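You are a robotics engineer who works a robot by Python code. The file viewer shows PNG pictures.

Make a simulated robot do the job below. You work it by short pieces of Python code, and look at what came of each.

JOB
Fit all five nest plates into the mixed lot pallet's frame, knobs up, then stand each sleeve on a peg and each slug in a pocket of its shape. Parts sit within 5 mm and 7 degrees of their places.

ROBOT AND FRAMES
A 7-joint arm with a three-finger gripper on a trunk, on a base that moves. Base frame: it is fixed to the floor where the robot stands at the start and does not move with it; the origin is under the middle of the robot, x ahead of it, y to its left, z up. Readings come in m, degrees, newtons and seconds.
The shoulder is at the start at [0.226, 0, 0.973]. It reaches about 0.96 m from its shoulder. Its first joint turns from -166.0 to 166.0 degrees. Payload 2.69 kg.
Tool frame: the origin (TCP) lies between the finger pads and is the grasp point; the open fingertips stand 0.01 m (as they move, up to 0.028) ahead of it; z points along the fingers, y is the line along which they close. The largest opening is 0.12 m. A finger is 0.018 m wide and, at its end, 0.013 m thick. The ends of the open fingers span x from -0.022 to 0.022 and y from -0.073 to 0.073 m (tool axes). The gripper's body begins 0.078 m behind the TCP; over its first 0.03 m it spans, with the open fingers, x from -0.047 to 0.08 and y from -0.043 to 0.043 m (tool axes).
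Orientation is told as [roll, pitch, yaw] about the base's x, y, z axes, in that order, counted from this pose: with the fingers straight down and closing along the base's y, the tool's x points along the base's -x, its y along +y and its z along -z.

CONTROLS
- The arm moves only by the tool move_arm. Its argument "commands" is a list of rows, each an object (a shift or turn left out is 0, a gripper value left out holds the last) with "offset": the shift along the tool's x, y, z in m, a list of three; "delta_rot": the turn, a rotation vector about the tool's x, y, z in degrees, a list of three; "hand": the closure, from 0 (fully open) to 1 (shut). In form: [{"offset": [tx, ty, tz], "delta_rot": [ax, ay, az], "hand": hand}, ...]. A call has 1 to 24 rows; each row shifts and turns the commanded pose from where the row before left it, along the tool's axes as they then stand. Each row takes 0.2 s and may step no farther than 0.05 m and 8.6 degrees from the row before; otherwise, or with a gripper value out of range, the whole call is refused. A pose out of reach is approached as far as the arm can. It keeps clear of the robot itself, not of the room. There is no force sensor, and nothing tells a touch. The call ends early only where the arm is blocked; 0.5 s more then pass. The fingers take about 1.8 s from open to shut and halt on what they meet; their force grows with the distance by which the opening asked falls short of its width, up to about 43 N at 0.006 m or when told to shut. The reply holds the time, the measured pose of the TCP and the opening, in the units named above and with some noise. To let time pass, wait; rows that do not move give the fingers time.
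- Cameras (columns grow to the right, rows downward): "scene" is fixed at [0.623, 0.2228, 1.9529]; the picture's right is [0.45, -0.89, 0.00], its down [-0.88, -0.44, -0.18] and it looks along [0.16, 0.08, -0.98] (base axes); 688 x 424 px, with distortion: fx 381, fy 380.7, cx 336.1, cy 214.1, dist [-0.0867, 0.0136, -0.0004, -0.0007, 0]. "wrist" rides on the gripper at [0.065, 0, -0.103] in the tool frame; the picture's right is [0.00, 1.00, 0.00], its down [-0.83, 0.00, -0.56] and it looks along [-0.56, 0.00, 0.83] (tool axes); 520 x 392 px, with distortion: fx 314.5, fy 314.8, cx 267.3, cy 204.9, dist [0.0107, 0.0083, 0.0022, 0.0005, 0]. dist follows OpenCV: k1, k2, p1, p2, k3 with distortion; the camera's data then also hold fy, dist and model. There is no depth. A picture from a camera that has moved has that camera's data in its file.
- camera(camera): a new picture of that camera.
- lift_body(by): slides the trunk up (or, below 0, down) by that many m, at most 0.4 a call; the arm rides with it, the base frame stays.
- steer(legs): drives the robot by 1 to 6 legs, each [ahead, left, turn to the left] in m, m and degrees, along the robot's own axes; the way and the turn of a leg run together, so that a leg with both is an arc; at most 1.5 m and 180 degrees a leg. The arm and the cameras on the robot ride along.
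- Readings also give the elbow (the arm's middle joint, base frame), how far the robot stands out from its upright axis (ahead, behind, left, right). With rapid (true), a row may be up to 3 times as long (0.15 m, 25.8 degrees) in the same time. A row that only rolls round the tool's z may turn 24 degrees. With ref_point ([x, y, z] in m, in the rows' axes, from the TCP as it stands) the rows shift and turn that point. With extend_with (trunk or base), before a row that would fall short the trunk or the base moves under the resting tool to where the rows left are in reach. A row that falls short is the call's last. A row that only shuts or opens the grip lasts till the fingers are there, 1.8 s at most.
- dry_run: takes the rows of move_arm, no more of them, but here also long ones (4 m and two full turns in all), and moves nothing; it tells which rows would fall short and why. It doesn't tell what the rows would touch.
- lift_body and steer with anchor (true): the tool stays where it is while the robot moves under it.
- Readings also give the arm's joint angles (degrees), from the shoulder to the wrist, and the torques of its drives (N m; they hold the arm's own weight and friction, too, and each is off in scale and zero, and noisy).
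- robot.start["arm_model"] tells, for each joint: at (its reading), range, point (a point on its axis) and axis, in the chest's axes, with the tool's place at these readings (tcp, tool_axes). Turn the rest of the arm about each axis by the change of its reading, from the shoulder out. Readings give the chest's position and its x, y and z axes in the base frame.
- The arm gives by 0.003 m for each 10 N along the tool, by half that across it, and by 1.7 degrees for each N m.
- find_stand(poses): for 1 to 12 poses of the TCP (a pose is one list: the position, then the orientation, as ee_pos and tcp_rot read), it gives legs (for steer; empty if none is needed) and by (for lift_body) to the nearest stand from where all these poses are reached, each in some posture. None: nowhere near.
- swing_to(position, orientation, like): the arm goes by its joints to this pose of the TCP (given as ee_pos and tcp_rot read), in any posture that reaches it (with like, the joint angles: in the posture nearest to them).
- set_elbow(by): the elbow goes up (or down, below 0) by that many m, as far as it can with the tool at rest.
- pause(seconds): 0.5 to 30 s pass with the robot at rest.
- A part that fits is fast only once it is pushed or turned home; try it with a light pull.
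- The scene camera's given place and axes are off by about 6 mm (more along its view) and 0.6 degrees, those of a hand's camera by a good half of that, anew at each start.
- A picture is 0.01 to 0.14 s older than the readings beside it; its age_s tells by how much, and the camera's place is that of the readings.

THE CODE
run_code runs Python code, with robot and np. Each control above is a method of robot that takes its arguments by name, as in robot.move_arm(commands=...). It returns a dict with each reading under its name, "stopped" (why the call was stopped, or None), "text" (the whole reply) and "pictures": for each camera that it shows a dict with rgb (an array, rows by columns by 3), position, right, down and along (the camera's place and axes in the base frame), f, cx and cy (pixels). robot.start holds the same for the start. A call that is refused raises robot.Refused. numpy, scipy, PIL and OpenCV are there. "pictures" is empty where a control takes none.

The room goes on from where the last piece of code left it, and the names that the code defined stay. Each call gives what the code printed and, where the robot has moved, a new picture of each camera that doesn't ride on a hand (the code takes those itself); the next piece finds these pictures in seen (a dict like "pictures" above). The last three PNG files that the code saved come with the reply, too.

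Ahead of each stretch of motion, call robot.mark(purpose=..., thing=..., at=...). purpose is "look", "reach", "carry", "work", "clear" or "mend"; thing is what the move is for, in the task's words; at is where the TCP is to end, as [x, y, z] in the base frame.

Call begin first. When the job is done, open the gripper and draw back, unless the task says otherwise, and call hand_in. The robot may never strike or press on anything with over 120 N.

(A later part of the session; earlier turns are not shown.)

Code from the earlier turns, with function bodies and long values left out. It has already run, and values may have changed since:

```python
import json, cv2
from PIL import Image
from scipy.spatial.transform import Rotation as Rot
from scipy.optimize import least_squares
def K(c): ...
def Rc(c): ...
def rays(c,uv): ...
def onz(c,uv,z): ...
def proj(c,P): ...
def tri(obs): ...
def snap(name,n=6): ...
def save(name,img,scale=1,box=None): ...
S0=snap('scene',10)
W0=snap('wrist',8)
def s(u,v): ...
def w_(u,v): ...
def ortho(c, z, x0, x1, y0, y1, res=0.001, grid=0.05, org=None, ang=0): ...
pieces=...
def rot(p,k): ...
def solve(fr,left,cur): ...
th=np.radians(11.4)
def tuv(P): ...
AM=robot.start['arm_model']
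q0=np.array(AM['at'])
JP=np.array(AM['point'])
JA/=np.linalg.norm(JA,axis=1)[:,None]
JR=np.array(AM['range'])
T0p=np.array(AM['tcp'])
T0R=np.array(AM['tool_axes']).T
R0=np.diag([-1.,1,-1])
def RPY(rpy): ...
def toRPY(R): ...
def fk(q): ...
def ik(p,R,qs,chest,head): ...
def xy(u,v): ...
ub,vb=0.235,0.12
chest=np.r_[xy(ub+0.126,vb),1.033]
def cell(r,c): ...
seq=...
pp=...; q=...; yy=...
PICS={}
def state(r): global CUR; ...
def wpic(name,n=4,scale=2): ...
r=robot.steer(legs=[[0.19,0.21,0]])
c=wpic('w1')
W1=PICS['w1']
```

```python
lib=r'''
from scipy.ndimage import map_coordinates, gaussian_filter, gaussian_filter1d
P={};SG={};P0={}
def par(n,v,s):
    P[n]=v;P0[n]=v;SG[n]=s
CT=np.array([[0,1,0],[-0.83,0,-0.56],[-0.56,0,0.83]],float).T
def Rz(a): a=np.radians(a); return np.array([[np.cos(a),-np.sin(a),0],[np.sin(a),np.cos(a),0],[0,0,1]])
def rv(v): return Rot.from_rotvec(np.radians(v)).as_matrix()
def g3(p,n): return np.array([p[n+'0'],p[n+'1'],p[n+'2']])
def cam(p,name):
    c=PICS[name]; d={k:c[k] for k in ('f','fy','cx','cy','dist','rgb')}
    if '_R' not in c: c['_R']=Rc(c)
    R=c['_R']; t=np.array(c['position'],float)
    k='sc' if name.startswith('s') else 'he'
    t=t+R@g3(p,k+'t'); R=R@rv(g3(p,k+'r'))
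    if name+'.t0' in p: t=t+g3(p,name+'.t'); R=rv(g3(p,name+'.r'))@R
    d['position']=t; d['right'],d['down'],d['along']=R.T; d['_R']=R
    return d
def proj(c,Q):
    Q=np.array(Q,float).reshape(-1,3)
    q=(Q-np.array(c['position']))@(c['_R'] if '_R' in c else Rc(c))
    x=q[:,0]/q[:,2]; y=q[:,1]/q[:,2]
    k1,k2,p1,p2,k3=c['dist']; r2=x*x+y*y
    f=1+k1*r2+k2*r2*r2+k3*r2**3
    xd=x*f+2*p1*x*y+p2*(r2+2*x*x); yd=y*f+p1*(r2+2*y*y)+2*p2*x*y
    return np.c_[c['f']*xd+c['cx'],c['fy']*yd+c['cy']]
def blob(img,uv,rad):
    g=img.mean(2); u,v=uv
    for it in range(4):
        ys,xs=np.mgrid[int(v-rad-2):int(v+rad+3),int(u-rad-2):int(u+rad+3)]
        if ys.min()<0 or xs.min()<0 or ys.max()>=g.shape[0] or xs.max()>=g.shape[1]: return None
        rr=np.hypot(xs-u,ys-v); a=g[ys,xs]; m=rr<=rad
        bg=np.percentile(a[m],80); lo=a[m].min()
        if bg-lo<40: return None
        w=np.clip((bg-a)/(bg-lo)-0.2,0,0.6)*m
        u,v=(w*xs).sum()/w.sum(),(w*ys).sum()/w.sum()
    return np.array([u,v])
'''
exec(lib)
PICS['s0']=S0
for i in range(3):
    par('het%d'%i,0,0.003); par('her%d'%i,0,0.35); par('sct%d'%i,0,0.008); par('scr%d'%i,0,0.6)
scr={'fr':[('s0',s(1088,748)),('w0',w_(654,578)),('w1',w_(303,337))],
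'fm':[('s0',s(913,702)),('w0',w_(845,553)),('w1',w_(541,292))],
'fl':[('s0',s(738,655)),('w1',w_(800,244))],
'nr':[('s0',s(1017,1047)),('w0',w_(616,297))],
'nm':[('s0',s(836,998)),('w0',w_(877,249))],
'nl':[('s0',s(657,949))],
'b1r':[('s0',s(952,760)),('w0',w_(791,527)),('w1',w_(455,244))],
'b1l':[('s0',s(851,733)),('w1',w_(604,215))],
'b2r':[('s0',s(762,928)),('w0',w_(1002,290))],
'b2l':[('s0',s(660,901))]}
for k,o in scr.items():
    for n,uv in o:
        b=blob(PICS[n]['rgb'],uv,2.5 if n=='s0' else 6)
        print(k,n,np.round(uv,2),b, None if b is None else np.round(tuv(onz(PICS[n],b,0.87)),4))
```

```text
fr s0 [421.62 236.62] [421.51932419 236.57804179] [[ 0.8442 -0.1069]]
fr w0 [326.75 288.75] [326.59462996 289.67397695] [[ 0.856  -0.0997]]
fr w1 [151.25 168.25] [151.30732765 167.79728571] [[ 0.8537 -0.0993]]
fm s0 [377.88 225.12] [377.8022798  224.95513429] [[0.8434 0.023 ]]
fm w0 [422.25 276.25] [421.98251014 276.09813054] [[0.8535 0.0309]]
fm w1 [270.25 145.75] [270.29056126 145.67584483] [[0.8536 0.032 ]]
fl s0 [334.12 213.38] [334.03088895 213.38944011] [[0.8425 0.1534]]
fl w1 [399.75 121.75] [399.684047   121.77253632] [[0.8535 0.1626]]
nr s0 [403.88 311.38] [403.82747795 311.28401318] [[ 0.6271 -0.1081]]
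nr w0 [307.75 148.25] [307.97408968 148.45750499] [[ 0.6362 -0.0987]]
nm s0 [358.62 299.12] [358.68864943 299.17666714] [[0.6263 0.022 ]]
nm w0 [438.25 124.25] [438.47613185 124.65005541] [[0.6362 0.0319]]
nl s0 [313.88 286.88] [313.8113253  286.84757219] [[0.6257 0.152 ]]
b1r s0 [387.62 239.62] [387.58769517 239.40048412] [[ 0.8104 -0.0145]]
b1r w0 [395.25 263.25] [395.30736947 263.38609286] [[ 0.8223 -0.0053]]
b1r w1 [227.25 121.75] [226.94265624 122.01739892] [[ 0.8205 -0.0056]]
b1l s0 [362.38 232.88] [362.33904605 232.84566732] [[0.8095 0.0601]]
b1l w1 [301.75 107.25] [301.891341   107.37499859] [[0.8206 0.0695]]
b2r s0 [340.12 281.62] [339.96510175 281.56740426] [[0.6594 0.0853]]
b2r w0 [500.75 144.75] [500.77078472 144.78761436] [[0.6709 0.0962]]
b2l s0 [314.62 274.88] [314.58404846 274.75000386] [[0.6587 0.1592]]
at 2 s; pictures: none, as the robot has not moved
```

```python
lib2=r'''
from scipy.sparse import lil_matrix
# plate outlines in cell units, origin at knob, (a=up,b=left) as they lie at yaw~0 ; CCW seen from above
def outline(cells):
    E={}
    for a,b in cells:
        cs=[(a-.5,b-.5),(a+.5,b-.5),(a+.5,b+.5),(a-.5,b+.5)]
        for i in range(4):
            e=(cs[i],cs[(i+1)%4])
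            if (e[1],e[0]) in E: del E[(e[1],e[0])]
            else: E[e]=1
    nx={e[0]:e[1] for e in E}; s0=min(nx); L=[s0]
    while nx[L[-1]]!=s0: L.append(nx[L[-1]])
    L=np.array(L); d1=L-np.roll(L,1,0); d2=np.roll(L,-1,0)-L
    k=np.abs(d1[:,0]*d2[:,1]-d1[:,1]*d2[:,0])>0
    L,d1,d2=L[k],d1[k],d2[k]
    inw=np.c_[-d1[:,1],d1[:,0]]+np.c_[-d2[:,1],d2[:,0]]
    return L,inw
PL={}
for n,pc in pieces.items():
    kr,kc=[k for k,v in pc.items() if v=='knob'][0]
    cells={(kr-r,kc-c):v for (r,c),v in pc.items()}
    PL[n]=dict(cells=cells,out=outline(list(cells)),feat={v:np.array(k,float) for k,v in cells.items() if v})
def pose(p,inst):
    R=Rz(p[inst+'.yaw'])
    if inst+'.rx' in p: R=rv([p[inst+'.rx'],p[inst+'.ry'],0])@R
    z=p[inst+'.z'] if inst+'.z' in p else p[INST[inst]['z']]
    return R,np.array([p[inst+'.x'],p[inst+'.y'],z])
INST={}
def ngon(n,af,ph,c=(0,0)):
    a=np.radians(ph+(np.arange(n)+.5)*360/n); r=af/2/np.cos(np.pi/n)
    return np.c_[r*np.cos(a),r*np.sin(a)]+np.array(c)
def geom(p,inst):
    # list of prims: ('prism',poly,z0,z1,tag) ('hole',poly,z,tag) ('cyl',c,r,z0,z1,tag) ('ring',c,r,z,tag) ('seg',A,B,tag)
    k=INST[inst]['kind']; G=[]
    if k in PL:
        L,inw=PL[k]['out']; t=p['t']; pt=p['pitch']
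        G.append(('prism',L*pt+inw*p['gap'],0,t,'body'))
        G.append(('cyl',np.zeros(2),p['ks'],t,t+p['kh0'],'shaft'))
        G.append(('cyl',np.zeros(2),p['kr'],t+p['kh0'],t+p['kh1'],'head'))
        F=PL[k]['feat']
        if 'sq' in F: G.append(('hole',ngon(4,p['sqp'],p[k+'_ph'],F['sq']*pt),t,'pocket'))
        if 'hex' in F: G.append(('hole',ngon(6,p['hxp'],p[k+'_ph'],F['hex']*pt),t,'pocket'))
        if 'peg' in F: G.append(('cyl',F['peg']*pt,p['pr'],t,t+p['ph'],'peg'))
    elif k=='pallet':
        def rect(a0,a1,b0,b1): return np.array([[a0,b0],[a1,b0],[a1,b1],[a0,b1]])
        G.append(('hole',rect(-p['oa'],p['oa'],-p['ob'],p['ob']),0,'outer'))
        ia,ib=p['ia'],p['ib']; pt=p['pitch']; g=p['bg']; z=p['bz']
        sg=lambda A,B,zz,tag:('seg',np.r_[A,zz],np.r_[B,zz],tag)
        G+=[sg((ia,-ib),(ia,-pt),0,'in'),sg((ia,pt),(ia,ib),0,'in'),sg((ia,ib),(-pt,ib),0,'in'),sg((-ia,pt),(-ia,-ib),0,'in'),sg((-ia,-ib),(ia,-ib),0,'in')]
        G+=[sg((ia,-pt+g),(pt+g,-pt+g),z,'blk'),sg((pt+g,-pt+g),(pt+g,pt-g),z,'blk'),sg((pt+g,pt-g),(ia,pt-g),z,'blk'),sg((-pt-g,ib),(-pt-g,pt+g),z,'blk'),sg((-pt-g,pt+g),(-ia,pt+g),z,'blk')]
    elif k=='sq': G.append(('prism',ngon(4,p['sqw'],0),0,p['sqh'],'body'))
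    elif k=='hex': G.append(('prism',ngon(6,p['hxw'],0),0,p['hxh'],'body'))
    elif k=='sleeve':
        G.append(('cyl',np.zeros(2),p['slr'],0,p['slh'],'body')); G.append(('ring',np.zeros(2),p['sli'],p['slh'],'bore'))
    return G
def screws(p):
    sa,sb=p['sa'],p['sb']; z=p['sz']; zb=p['sz']+p['bz']; d=p['bd']
    return {'fr':(sa,-sb,z),'fm':(sa,0,z),'fl':(sa,sb,z),'nr':(-sa,-sb,z),'nm':(-sa,0,z),'nl':(-sa,sb,z),
     'b1r':(p['b1a'],-d,zb),'b1l':(p['b1a'],d,zb),'b2r':(-p['b1a'],p['b2b']-d,zb),'b2l':(-p['b1a'],p['b2b']+d,zb)}
def evalspec(G,spec):
    # spec rows: prim idx, mode, i, s
    out=np.zeros((len(spec),3))
    for j in np.unique(spec[:,0]).astype(int):
        m=spec[:,0]==j; g=G[j]; mode,i,s=spec[m,1],spec[m,2],spec[m,3]
        if g[0] in('prism','hole'):
            L=g[1]; ii=i.astype(int); xy_=L[ii]*(1-s[:,None])+L[(ii+1)%len(L)]*s[:,None]
            if g[0]=='hole': z=np.full(len(s),g[2])
            else:
                z=np.where(mode==0,g[2],g[3]).astype(float)
                v=mode==2; xy_[v]=L[ii[v]]; z[v]=g[2]+(g[3]-g[2])*s[v]
            out[m]=np.c_[xy_,z]
        elif g[0]=='cyl': out[m]=np.c_[g[1][0]+g[2]*np.cos(i),g[1][1]+g[2]*np.sin(i),g[3]+(g[4]-g[3])*s]
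        elif g[0]=='ring': out[m]=np.c_[g[1][0]+g[2]*np.cos(i),g[1][1]+g[2]*np.sin(i),np.full(len(s),g[3])]
        else: out[m]=g[1]*(1-s[:,None])+g[2]*s[:,None]
    return out
from matplotlib.path import Path as MPath
'''
try:
    import matplotlib; print('mpl ok')
except Exception as e: print(e)
lib2=lib2.replace("from matplotlib.path import Path as MPath\n","")
lib3=r'''
def inpoly(L,Q):
    x,y=Q[:,0][:,None],Q[:,1][:,None]; A=L[None]; B=np.roll(L,-1,0)[None]
    c=((A[...,1]>y)!=(B[...,1]>y))&(x<(B[...,0]-A[...,0])*(y-A[...,1])/(B[...,1]-A[...,1]+1e-15)+A[...,0])
    return c.sum(1)%2==1
def occluded(G,X,C,eps=0.0004):
    # X, C in the object's frame
    d=C-X; d/=np.linalg.norm(d,axis=1)[:,None]; occ=np.zeros(len(X),bool)
    ts=np.r_[np.arange(0.0012,0.02,0.0012),np.arange(0.02,0.08,0.002)]
    Q=(X[:,None]+d[:,None]*ts[None,:,None]).reshape(-1,3)
    for g in G:
        if g[0]=='prism':
            m=(Q[:,2]>g[2]+eps)&(Q[:,2]<g[3]-eps); k=m.copy()
            if m.any(): k[m]=inpoly(g[1],Q[m,:2]+eps)&inpoly(g[1],Q[m,:2]-eps)&inpoly(g[1],Q[m,:2]+[eps,-eps])&inpoly(g[1],Q[m,:2]-[eps,-eps])
        elif g[0]=='cyl': k=(Q[:,2]>g[3]+eps)&(Q[:,2]<g[4]-eps)&(np.hypot(Q[:,0]-g[1][0],Q[:,1]-g[1][1])<g[2]-eps)
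        else: continue
        occ|=k.reshape(len(X),-1).any(1)
    return occ
def samples(p,pic,inst,step=5,tags=None,crease=False):
    c=cam(p,pic); R,t=pose(p,inst); G=geom(p,inst); C=R.T@(c['position']-t)
    mpp=np.linalg.norm(C)/c['f']; ds=step*mpp; S=[];S2=[]
    def ss(Ln):
        n=max(int((Ln-5*mpp)/ds),0)+1; e=min(2.5*mpp/Ln,0.5)
        return np.linspace(e,1-e,n) if n>1 else [0.5]
    for j,g in enumerate(G):
        if tags and g[-1] not in tags: continue
        if g[0] in('prism','hole'):
            L=g[1]; n=len(L); fc=[]
            for i in range(n):
                A,B=L[i],L[(i+1)%n]; d=B-A; no=np.array([d[1],-d[0]])/np.linalg.norm(d); f=no@(C[:2]-A); fc.append(f>0)
                modes=[1] if (g[0]=='hole' or f<=0) else ([0,1] if crease and f/np.linalg.norm(C)*(g[3]-g[2])>4*mpp else [0])
                for md in modes:
                    for s_ in ss(np.linalg.norm(d)): S.append((j,md,i,s_));S2.append((j,md,i,s_+1e-3))
            if g[0]=='prism' and g[3]-g[2]>0.02:
                for i in range(n):
                    if fc[i]!=fc[i-1]:
                        for s_ in ss((g[3]-g[2])*np.hypot(C[0],C[1])/np.linalg.norm(C)): S.append((j,2,i,s_));S2.append((j,2,i,s_+1e-3))
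        elif g[0]=='seg':
            for s_ in ss(np.linalg.norm(g[2]-g[1])): S.append((j,1,0,s_));S2.append((j,1,0,s_+1e-3))
        else:
            v=C[:2]-g[1]; D=np.linalg.norm(v); a0=np.arctan2(v[1],v[0]); al=np.arccos(min(g[2]/D,1))
            n=max(int(2*np.pi*g[2]/ds*1.5),10)
            for a in np.arange(n)*2*np.pi/n:
                front=abs((a+np.pi)%(2*np.pi)-np.pi)<al
                if g[0]=='ring' or not front or crease: S.append((j,1,a+a0,1));S2.append((j,1,a+a0+1e-3,1))
                if g[0]=='cyl' and front: S.append((j,0,a+a0,0));S2.append((j,0,a+a0+1e-3,0))
            if g[0]=='cyl' and D>g[2]*1.5:
                for sg_ in(-1,1):
                    for s_ in ss((g[4]-g[3])*D/np.linalg.norm(C)): S.append((j,2,a0+sg_*al,s_));S2.append((j,2,a0+sg_*al,s_+1e-3))
    S=np.array(S,float);S2=np.array(S2,float)
    X=evalspec(G,S); ok=~occluded(G,X,C)
    ok&=~np.array([G[int(j)][-1]=='shaft' and md==1 for j,md in S[:,:2]])
    Xw=X@R.T+t
    for o in VIS.get(pic,[]):
        if o!=inst and INST[o]['kind']!='pallet':
            Ro,to=pose(p,o)
            if np.linalg.norm(to-t)<0.3: ok&=~occluded(geom(p,o),(Xw-to)@Ro,Ro.T@(c['position']-to),-0.0005 if False else 0.0002)
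    ok&=((Xw-c['position'])@c['along'])>0.04
    uv=proj(c,Xw); u2=proj(c,evalspec(G,S2)@R.T+t); T=u2-uv; T/=np.linalg.norm(T,axis=1)[:,None]+1e-12
    H,W=c['rgb'].shape[:2]
    ok&=(uv[:,0]>4)&(uv[:,0]<W-5)&(uv[:,1]>4)&(uv[:,1]<H-5)
    mk=PICS[pic].get('mask')
    if mk is not None:
        ii=np.clip(np.round(uv).astype(int),0,[W-1,H-1]); ok&=~mk[ii[:,1],ii[:,0]]
    return S[ok],uv[ok],np.c_[T[ok,1],-T[ok,0]]
def findedge(img,uv,N,rng,thr=5):
    d=np.arange(-rng-1.5,rng+1.51,0.25); T=np.c_[-N[:,1],N[:,0]]
    prof=0
    for o in(-1,0,1):
        q=uv[:,None]+N[:,None]*d[None,:,None]+o*T[:,None]
        prof=prof+cv2.remap(img.astype(np.float32),q[...,0].astype(np.float32),q[...,1].astype(np.float32),cv2.INTER_CUBIC,borderMode=cv2.BORDER_REPLICATE)/3
    gr=gaussian_filter1d(prof,2.0,axis=1,order=1,mode='nearest')*4
    y=gr@np.array([.3,.59,.11]); g=np.sqrt(y**2+0.25*((gr-y[...,None])**2).sum(2))
    pk=np.zeros_like(g,bool); pk[:,1:-1]=(g[:,1:-1]>=g[:,:-2])&(g[:,1:-1]>g[:,2:]); pk&=(np.abs(d)<=rng)[None]
    sc=g*pk*np.exp(-0.5*(d/(rng*0.8))**2)[None]; k=np.clip(sc.argmax(1),1,len(d)-2); ar=np.arange(len(uv))
    a,b,cc=g[ar,k-1],g[ar,k],g[ar,k+1]; off=d[k]+0.25*np.clip(0.5*(a-cc)/(a-2*b+cc-1e-9),-1,1)
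    return uv+N*off[:,None],(sc.max(1)>0)&(b>thr)
VIS={}; OBS={}; OPT={}
def measure(pic,inst,rng=2.5):
    o=OPT.get((pic,inst),OPT.get(inst,{}))
    S,uv,N=samples(P,pic,inst,step=o.get('step',3 if pic[0]=='s' else 5),tags=o.get('tags'),crease=o.get('crease',False))
    ob=dict(S=S[:0],m=uv[:0],N=N[:0],scr={})
    if len(S):
        m,ok=findedge(PICS[pic]['rgb'],uv,N,rng); ob=dict(S=S[ok],m=m[ok],N=N[ok],scr={})
    if INST[inst]['kind']=='pallet':
        c=cam(P,pic); R,t=pose(P,inst); mk=PICS[pic].get('mask')
        for k,x in screws(P).items():
            X=R@np.array(x)+t; dep=(X-c['position'])@c['along']
            if dep<0.04: continue
            u=proj(c,X)[0]; rad=max(2.5,0.0052*c['f']/dep*(1.1 if k[0]=='b' else 0.95)+0.7)
            if not(0<u[0]<c['rgb'].shape[1]-1 and 0<u[1]<c['rgb'].shape[0]-1): continue
            if mk is not None and mk[int(u[1]),int(u[0])]: continue
            if any(o_!=inst and occluded(geom(P,o_),((X-pose(P,o_)[1])@pose(P,o_)[0])[None],pose(P,o_)[0].T@(c['position']-pose(P,o_)[1]),-0.004)[0] for o_ in VIS.get(pic,[]) if INST[o_].get('held')): continue
            b=blob(c['rgb'],u,rad)
            if b is not None and np.linalg.norm(b-u)<max(rng,2) and k not in o.get('noscr',()): ob['scr'][k]=b
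    OBS[(pic,inst)]=ob
class Trk(dict):
    def __getitem__(s,k): s.used.add(k); return dict.__getitem__(s,k)
def resid(p,key):
    pic,inst=key; ob=OBS[key]; c=cam(p,pic); R,t=pose(p,inst); out=[np.zeros(0)]
    w=1/0.6
    if len(ob['S']):
        uv=proj(c,evalspec(geom(p,inst),ob['S'])@R.T+t); out.append(((uv-ob['m'])*ob['N']).sum(1)*w)
    if ob['scr']:
        sc=screws(p); out.append((proj(c,np.array([sc[k] for k in ob['scr']])@R.T+t)-np.array(list(ob['scr'].values()))).ravel()/0.25)
    return np.concatenate(out)
def solve_ba(keys,free=None,its=4):
    use={}
    for k in keys:
        tp=Trk(P); tp.used=set(); resid(tp,k); use[k]=[n for n in tp.used if SG[n]>0 and (free is None or free(n))]
    names=sorted(set(sum(use.values(),[]))); ix={n:i for i,n in enumerate(names)}
    for it in range(its):
        H=np.diag([1/SG[n]**2 for n in names]); b=np.array([(P[n]-P0[n])/SG[n]**2 for n in names])
        for k in keys:
            r=resid(P,k)
            if not len(r) or not use[k]: continue
            J=np.zeros((len(r),len(use[k])))
            for j,n in enumerate(use[k]):
                h=min(SG[n],0.01)*1e-3; v=P[n]; P[n]=v+h; J[:,j]=(resid(P,k)-r)/h; P[n]=v
            w=1/(1+(r/1.2)**2); ii=[ix[n] for n in use[k]]
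            H[np.ix_(ii,ii)]+=J.T@(J*w[:,None]); b[ii]+=J.T@(r*w)
        dx=-np.linalg.solve(H,b)
        for n,d in zip(names,dx): P[n]+=d
    global SD
    SD=dict(zip(names,np.sqrt(np.diag(np.linalg.inv(H)))))
def fit(keys,free=None,rngs=(4,2.5,2),allkeys=False):
    for rg in rngs:
        for k in keys: measure(*k,rng=rg)
        solve_ba(list(OBS) if allkeys else keys,free,3)
def report(keys):
    for k in keys:
        r=resid(P,k); print(k,len(r),'scr',len(OBS[k]['scr']),'med|r|px %.2f'%(np.median(np.abs(r))*0.6 if len(r) else -1))
def show(pref):
    print('; '.join('%s=%.4f(%.4f)'%(n,P[n],SD.get(n,0)) for n in P if any(n==q or (q[-1] in '.*' and n.startswith(q.rstrip('*'))) for q in pref)))
def overlay(pic,name=None,scale=2.5,box=None,insts=None):
    img=np.clip(PICS[pic]['rgb'],0,255).astype(np.uint8); H,W=img.shape[:2]; box=box or (0,0,W,H)
    im=np.array(Image.fromarray(img).crop(box).resize((int((box[2]-box[0])*scale),int((box[3]-box[1])*scale)),Image.BICUBIC))
    f=lambda u:(int(((u[0]-box[0]+.5)*scale-.5)*8),int(((u[1]-box[1]+.5)*scale-.5)*8))
    for inst in insts or VIS[pic]:
        o=OPT.get((pic,inst),OPT.get(inst,{}))
        S,uv,N=samples(P,pic,inst,step=3,crease=o.get('crease',False))
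        for u in uv: cv2.circle(im,f(u),8,(0,255,255),-1,cv2.LINE_AA,3)
        if (pic,inst) in OBS:
            for u in OBS[(pic,inst)]['scr'].values(): cv2.circle(im,f(u),10,(255,0,0),-1,cv2.LINE_AA,3)
    Image.fromarray(im).save(name or pic+'_o.png')
def addinst(n,kind,x,y,yaw,z='zt',tilt=None,held=False):
    INST[n]=dict(kind=kind,z=z,held=held); par(n+'.x',x,0.02); par(n+'.y',y,0.02); par(n+'.yaw',yaw,10 if kind!='sleeve' else 0)
    if not isinstance(z,str): par(n+'.z',z,0.01)
    if tilt: par(n+'.rx',0,tilt); par(n+'.ry',0,tilt)
def addpic(n,vis,st=0.0003,sr=0.05):
    VIS[n]=vis
    if n[0]!='s':
        for i in range(3): par(n+'.t%d'%i,0,st); par(n+'.r%d'%i,0,sr)
'''
exec(lib2); exec(lib3)
for n,v,s_ in [('zt',0.84,0.01),('zp',0.87,0.01),('t',0.011,0.003),('pitch',0.05,0.001),('gap',0.001,0.002),('ks',0.008,0.003),('kr',0.01,0.003),('kh0',0.028,0.01),('kh1',0.04,0.01),('sqp',0.03,0.004),('hxp',0.033,0.004),('pr',0.008,0.003),('ph',0.025,0.01),('oa',0.117,0.004),('ob',0.167,0.004),('ia',0.101,0.003),('ib',0.151,0.003),('bg',0.0,0.002),('bz',0,0.002),('sa',0.1087,0.002),('sb',0.1305,0.002),('sz',0.0,0.001),('bd',0.0375,0.002),('b1a',0.0755,0.002),('b2b',0.101,0.002),('sqw',0.026,0.004),('sqh',0.045,0.01),('hxw',0.03,0.004),('hxh',0.045,0.01),('slr',0.016,0.004),('slh',0.04,0.01),('sli',0.009,0.003),('red_ph',0,3),('orange_ph',0,3),('blue_ph',0,3),('yellow_ph',0,3)]: par(n,v,s_)
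addinst('pal','pallet',*xy(0.745,0.032),11.45,'zp')
addpic('w0',['pal']);addpic('w1',['pal']);addpic('s0',['pal'])
# scene camera first guess from the screws
for k_ in ('s0','w0','w1'):
    OBS[(k_,'pal')]=dict(S=np.zeros((0,4)),scr={k:blob(PICS[n]['rgb'],uv,2.5 if n=='s0' else 6) for k,o in scr.items() for n,uv in o if n==k_})
solve_ba(list(OBS),its=15); report(list(OBS)); show(['pal.','zp','he*','sc*'])
cs=cam(P,'s0'); c1=cam(P,'w1')
print('blue knob top',tri([(cs,s(836,420)),(c1,(340+305/8-.5,190+632/8-.5))]))
print('orange knob top',tri([(cs,s(1236,572)),(c1,(85+275/5-.5,205+387/5-.5))]))
print('blue corner',tri([(cs,s(896,356)),(c1,(340+97/8-.5,190+812/8-.5))]))
print('hex top',tri([(cs,s(1137,441)),(c1,(85+688/5-.5,205+523/5-.5))]))
print('sq top',tri([(cs,s(993,417)),(c1,(85+1055/5-.5,205+458/5-.5))]))
```

```text
No module named 'matplotlib'
('s0', 'pal') 20 scr 10 med|r|px 0.12
('w0', 'pal') 12 scr 6 med|r|px 0.10
('w1', 'pal') 10 scr 5 med|r|px 0.07
het0=-0.0007(0.0029); her0=-0.0705(0.1694); sct0=-0.0030(0.0063); scr0=0.3826(0.3443); het1=-0.0007(0.0029); her1=0.3575(0.1455); sct1=-0.0057(0.0064); scr1=-0.2282(0.3370); het2=0.0003(0.0028); her2=-0.0051(0.1253); sct2=-0.0030(0.0036); scr2=0.2849(0.1749); zp=0.8708(0.0031); pal.x=0.7232(0.0030); pal.y=0.1797(0.0030); pal.yaw=11.4712(0.1355)
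blue knob top (array([0.9930736 , 0.34225184, 0.88290811]), [array([ 0.15, -0.01]), array([ 0.33, -0.15])])
orange knob top (array([1.02011951, 0.02971588, 0.88184754]), [array([0.1 , 0.13]), array([0.35, 0.12])])
blue corner (array([1.07031392, 0.32713843, 0.85309035]), [array([0.03, 0.  ]), array([ 0.05, -0.02])])
hex top (array([1.0807214 , 0.13496456, 0.87811181]), [array([0.16, 0.1 ]), array([0.38, 0.03])])
sq top (array([1.04765792, 0.23924912, 0.88214132]), [array([0.1 , 0.03]), array([ 0.22, -0.03])])
at 2 s; pictures: none, as the robot has not moved
```

```python
def setp(n,v): P[n]=v;P0[n]=v
setp('zt',0.841);setp('t',0.012);setp('kh1',0.030);setp('kh0',0.02);setp('sqh',0.04);setp('hxh',0.04);setp('ph',0.02);setp('slh',0.035)
for n,uv,yaw in [('blue',(836,420),5),('orange',(1236,572),6),('red',(647,287),15.5),('yellow',(335,421),11),('green',(477,749),3)]:
    X=onz(cs,s(*uv),0.883)[0]; addinst(n,n,X[0],X[1],yaw)
for n,k,uv,yaw in [('sq1','sq',(993,417),40),('sq2','sq',(1193,340),0),('hex1','hex',(1137,441),30),('hex2','hex',(264,734),15),('sl1','sleeve',(547,544),0),('sl2','sleeve',(265,626),0),('sl3','sleeve',(159,818),0)]:
    X=onz(cs,s(*uv),0.879)[0]; addinst(n,k,X[0],X[1],yaw)
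ALL=['pal','blue','orange','red','yellow','green','sq1','sq2','hex1','hex2','sl1','sl2','sl3']
VIS['s0']=ALL; VIS['w1']=['pal','blue','orange','sq1','hex1','sq2']; VIS['w0']=['pal','orange']
def polymask(polys,sc=2,dil=3):
    m=np.zeros((392,520),np.uint8)
    for pl in polys: cv2.fillPoly(m,[np.round(np.array(pl)/sc).astype(np.int32)],1)
    m[:2]=1
    return cv2.dilate(m,np.ones((2*dil+1,2*dil+1),np.uint8))>0
mopen=polymask([[(0,465),(85,455),(195,328),(262,322),(283,400),(175,560),(150,562),(230,705),(1040,705),(1040,784),(0,784)],[(882,266),(930,262),(1040,328),(1040,784),(925,740),(975,615),(945,618),(822,450),(843,382),(875,380),(857,347)]])
PICS['w0']['mask']=mopen; PICS['w1']['mask']=mopen
print('hex pocket',onz(c1,[(340+u/8-.5,190+v/8-.5) for u,v in [(543,615),(630,652),(617,720),(500,770),(418,742),(432,660)]],0.853))
print('hex slug',onz(c1,[(85+u/5-.5,205+v/5-.5) for u,v in [(672,482),(727,492),(748,533),(708,563),(645,555),(627,512)]],0.88))
print('sq1',onz(c1,[(85+u/5-.5,205+v/5-.5) for u,v in [(1053,410),(1127,453),(1057,505),(985,463)]],0.88))
print('sqp',onz(c1,[(85+u/5-.5,205+v/5-.5) for u,v in [(415,263),(527,253),(550,329),(445,339)]],0.853))
overlay('s0',scale=4,box=(150,80,510,330)); overlay('w1')
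```

```text
hex pocket [[1.01881993 0.39796226 0.853     ]
 [1.02777562 0.41572419 0.853     ]
 [1.04506084 0.41802905 0.853     ]
 [1.05844049 0.39996328 0.853     ]
 [1.05115394 0.38314771 0.853     ]
 [1.03009701 0.38093322 0.853     ]]
hex slug [[1.06048522 0.13154622 0.88      ]
 [1.06475538 0.14682325 0.88      ]
 [1.08270848 0.15188511 0.88      ]
 [1.09633349 0.13941304 0.88      ]
 [1.09262426 0.12117635 0.88      ]
 [1.07338304 0.11767028 0.88      ]]
sq1 [[1.03086233 0.23762408 0.88      ]
 [1.0481208  0.25923259 0.88      ]
 [1.07021522 0.24096915 0.88      ]
 [1.05240812 0.21976372 0.88      ]]
sqp [[1.0024618  0.06181678 0.853     ]
 [0.99875359 0.09311416 0.853     ]
 [1.02784571 0.09595993 0.853     ]
 [1.03180843 0.06550526 0.853     ]]
at 2 s; pictures: s0_o.png, w1_o.png
```

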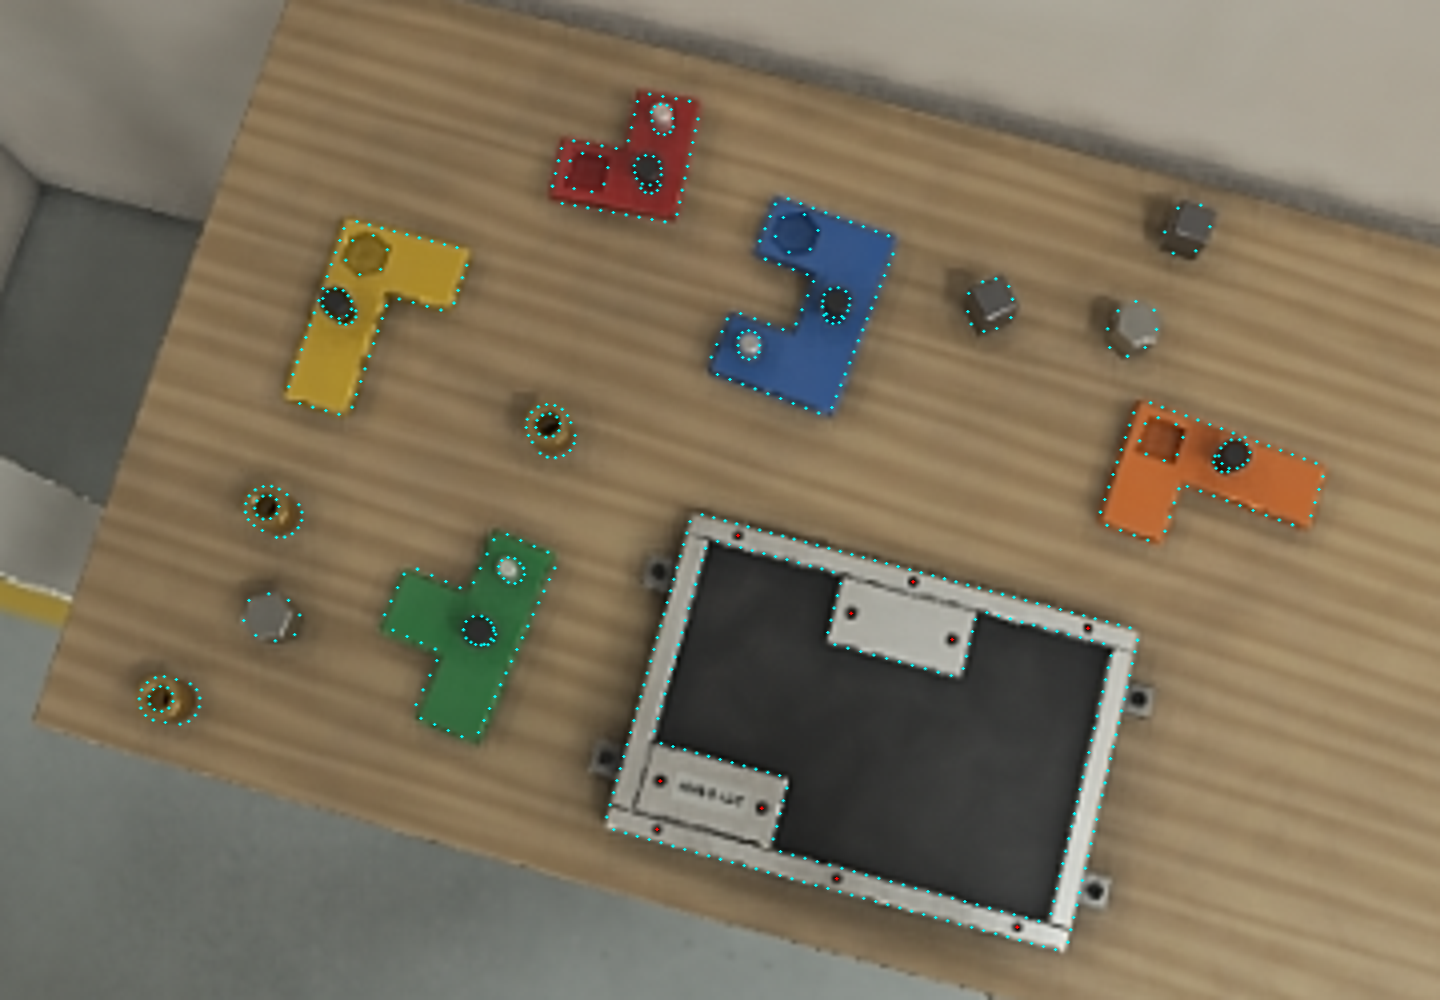

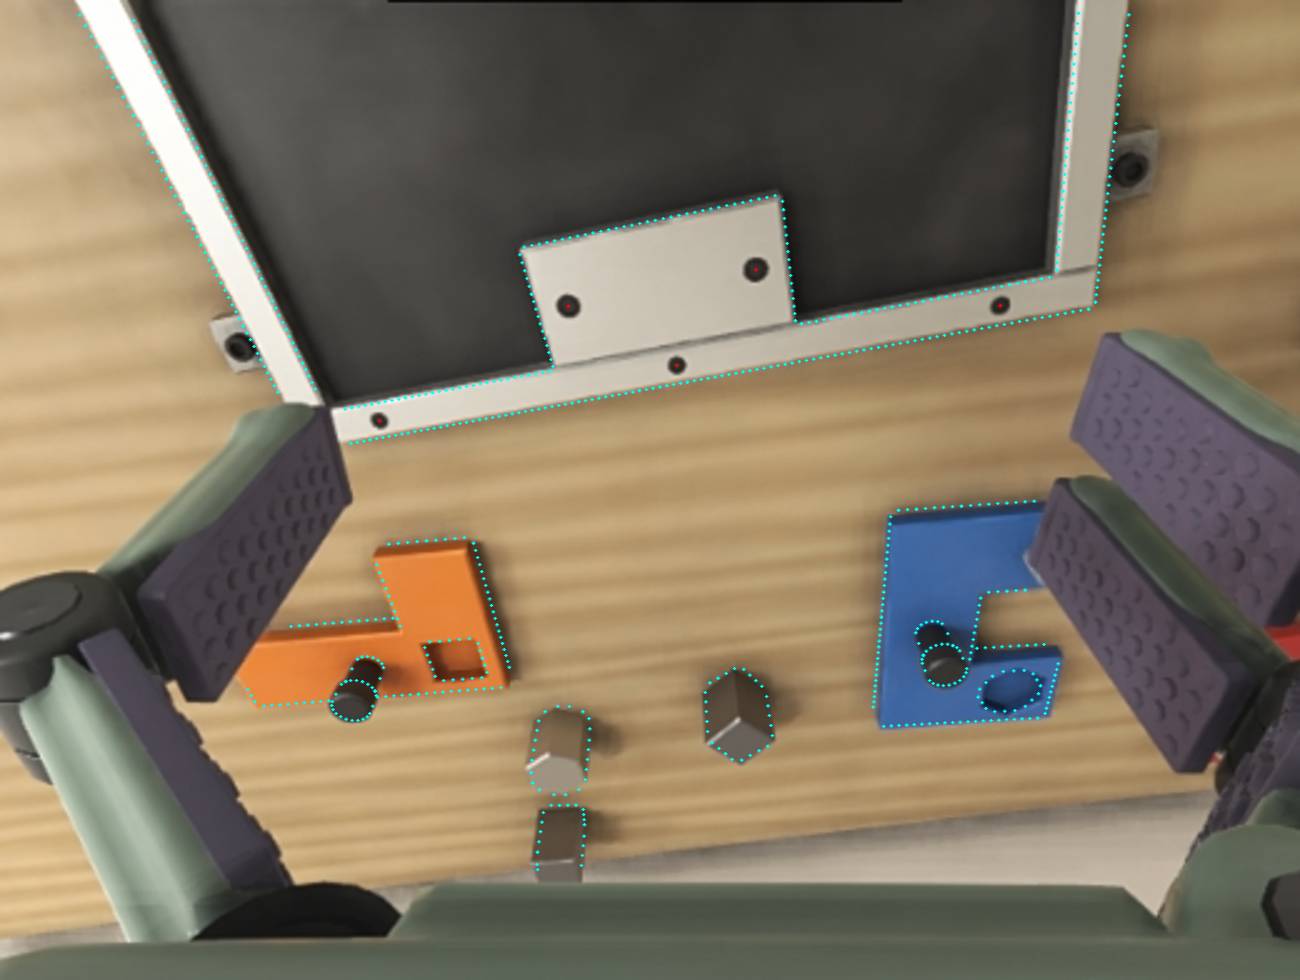

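```python
setp('blue_ph',30);setp('yellow_ph',30);setp('hex1.yaw',45);setp('hxp',0.035);setp('hxw',0.031);setp('sqw',0.028);setp('slr',0.014);setp('sli',0.008)
keys=[(p_,i) for p_ in ('s0','w0','w1') for i in VIS[p_]]
fit(keys,rngs=(3,2.5,2,1.5)); report(keys)
DIM=['zt','zp','t','pitch','gap','ks','kr','kh0','kh1','sqp','hxp','pr','ph','oa','ob','ia','ib','bg','bz','sa','sb','sz','bd','b1a','b2b','sqw','sqh','hxw','hxh','slr','slh','sli','red_ph','blue_ph','orange_ph','yellow_ph']
show(DIM); show(['he*','sc*'])
for i in ALL: show([i+'.'])
overlay('s0',scale=8,box=(175,90,350,280)); overlay('w1',scale=4,box=(85,190,440,360)); save('a.png',S0['rgb'],8,(175,90,350,280))
```

```text
('s0', 'pal') 265 scr 10 med|r|px 0.13
('s0', 'blue') 88 scr 0 med|r|px 0.24
('s0', 'orange') 70 scr 0 med|r|px 0.39
('s0', 'red') 70 scr 0 med|r|px 0.24
('s0', 'yellow') 67 scr 0 med|r|px 0.21
('s0', 'green') 71 scr 0 med|r|px 0.24
('s0', 'sq1') 10 scr 0 med|r|px 0.13
('s0', 'sq2') 10 scr 0 med|r|px 0.11
('s0', 'hex1') 7 scr 0 med|r|px 0.23
('s0', 'hex2') 7 scr 0 med|r|px 0.31
('s0', 'sl1') 22 scr 0 med|r|px 0.18
('s0', 'sl2') 22 scr 0 med|r|px 0.22
('s0', 'sl3') 22 scr 0 med|r|px 0.19
('w0', 'pal') 198 scr 6 med|r|px 0.13
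('w0', 'orange') 44 scr 0 med|r|px 0.20
('w1', 'pal') 247 scr 5 med|r|px 0.08
('w1', 'blue') 95 scr 0 med|r|px 0.14
('w1', 'orange') 70 scr 0 med|r|px 0.13
('w1', 'sq1') 18 scr 0 med|r|px 0.07
('w1', 'hex1') 18 scr 0 med|r|px 0.25
('w1', 'sq2') 12 scr 0 med|r|px 0.16
zt=0.8434(0.0028); zp=0.8680(0.0027); t=0.0103(0.0004); pitch=0.0503(0.0001); gap=0.0009(0.0001); ks=0.0081(0.0002); kr=0.0108(0.0002); kh0=0.0174(0.0009); kh1=0.0297(0.0005); sqp=0.0300(0.0004); hxp=0.0343(0.0005); pr=0.0056(0.0004); ph=0.0237(0.0025); oa=0.1168(0.0002); ob=0.1673(0.0003); ia=0.1011(0.0002); ib=0.1513(0.0003); bg=0.0006(0.0001); bz=0.0019(0.0003); sa=0.1090(0.0002); sb=0.1306(0.0003); sz=0.0020(0.0002); bd=0.0372(0.0002); b1a=0.0754(0.0002); b2b=0.1006(0.0003); sqw=0.0278(0.0004); sqh=0.0381(0.0008); hxw=0.0313(0.0007); hxh=0.0363(0.0011); slr=0.0093(0.0005); slh=0.0499(0.0030); sli=0.0083(0.0003); red_ph=-0.4522(2.6929); orange_ph=0.2957(1.3553); blue_ph=30.4573(2.0688); yellow_ph=29.9999(3.0000)
het0=-0.0003(0.0025); her0=-0.0123(0.0788); sct0=-0.0024(0.0041); scr0=0.3342(0.1945); het1=-0.0009(0.0026); her1=0.2898(0.0871); sct1=-0.0067(0.0042); scr1=-0.2776(0.1840); het2=0.0004(0.0026); her2=-0.0135(0.0991); sct2=-0.0044(0.0031); scr2=0.3288(0.1173); hex1.x=1.0795(0.0029); hex1.y=0.1345(0.0027); hex1.yaw=44.2046(3.7400); hex2.x=0.5993(0.0029); hex2.y=0.6068(0.0031); hex2.yaw=15.8754(9.3344)
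pal.x=0.7229(0.0026); pal.y=0.1796(0.0026); pal.yaw=11.4515(0.1100)
blue.x=0.9929(0.0027); blue.y=0.3425(0.0027); blue.yaw=6.4949(0.1964)
orange.x=1.0197(0.0027); orange.y=0.0297(0.0027); orange.yaw=6.2763(0.2121)
red.x=1.0251(0.0029); red.y=0.5174(0.0029); red.yaw=15.7858(0.5868)
yellow.x=0.8269(0.0028); yellow.y=0.6780(0.0030); yellow.yaw=10.7499(0.4675)
green.x=0.6575(0.0026); green.y=0.4634(0.0027); green.yaw=5.6230(0.4410)
sq1.x=1.0484(0.0028); sq1.y=0.2391(0.0027); sq1.yaw=50.0195(2.0258)
sq2.x=1.1728(0.0030); sq2.y=0.1282(0.0028); sq2.yaw=6.6829(2.3277)
hex1.x=1.0795(0.0029); hex1.y=0.1345(0.0027); hex1.yaw=44.2046(3.7400)
hex2.x=0.5993(0.0029); hex2.y=0.6068(0.0031); hex2.yaw=15.8754(9.3344)
sl1.x=0.8117(0.0027); sl1.y=0.4870(0.0028); sl1.yaw=0.0000(0.0000)
sl2.x=0.6671(0.0028); sl2.y=0.6411(0.0030); sl2.yaw=0.0000(0.0000)
sl3.x=0.5121(0.0028); sl3.y=0.6415(0.0031); sl3.yaw=0.0000(0.0000)
at 2 s; pictures: s0_o.png, w1_o.png, a.png
```

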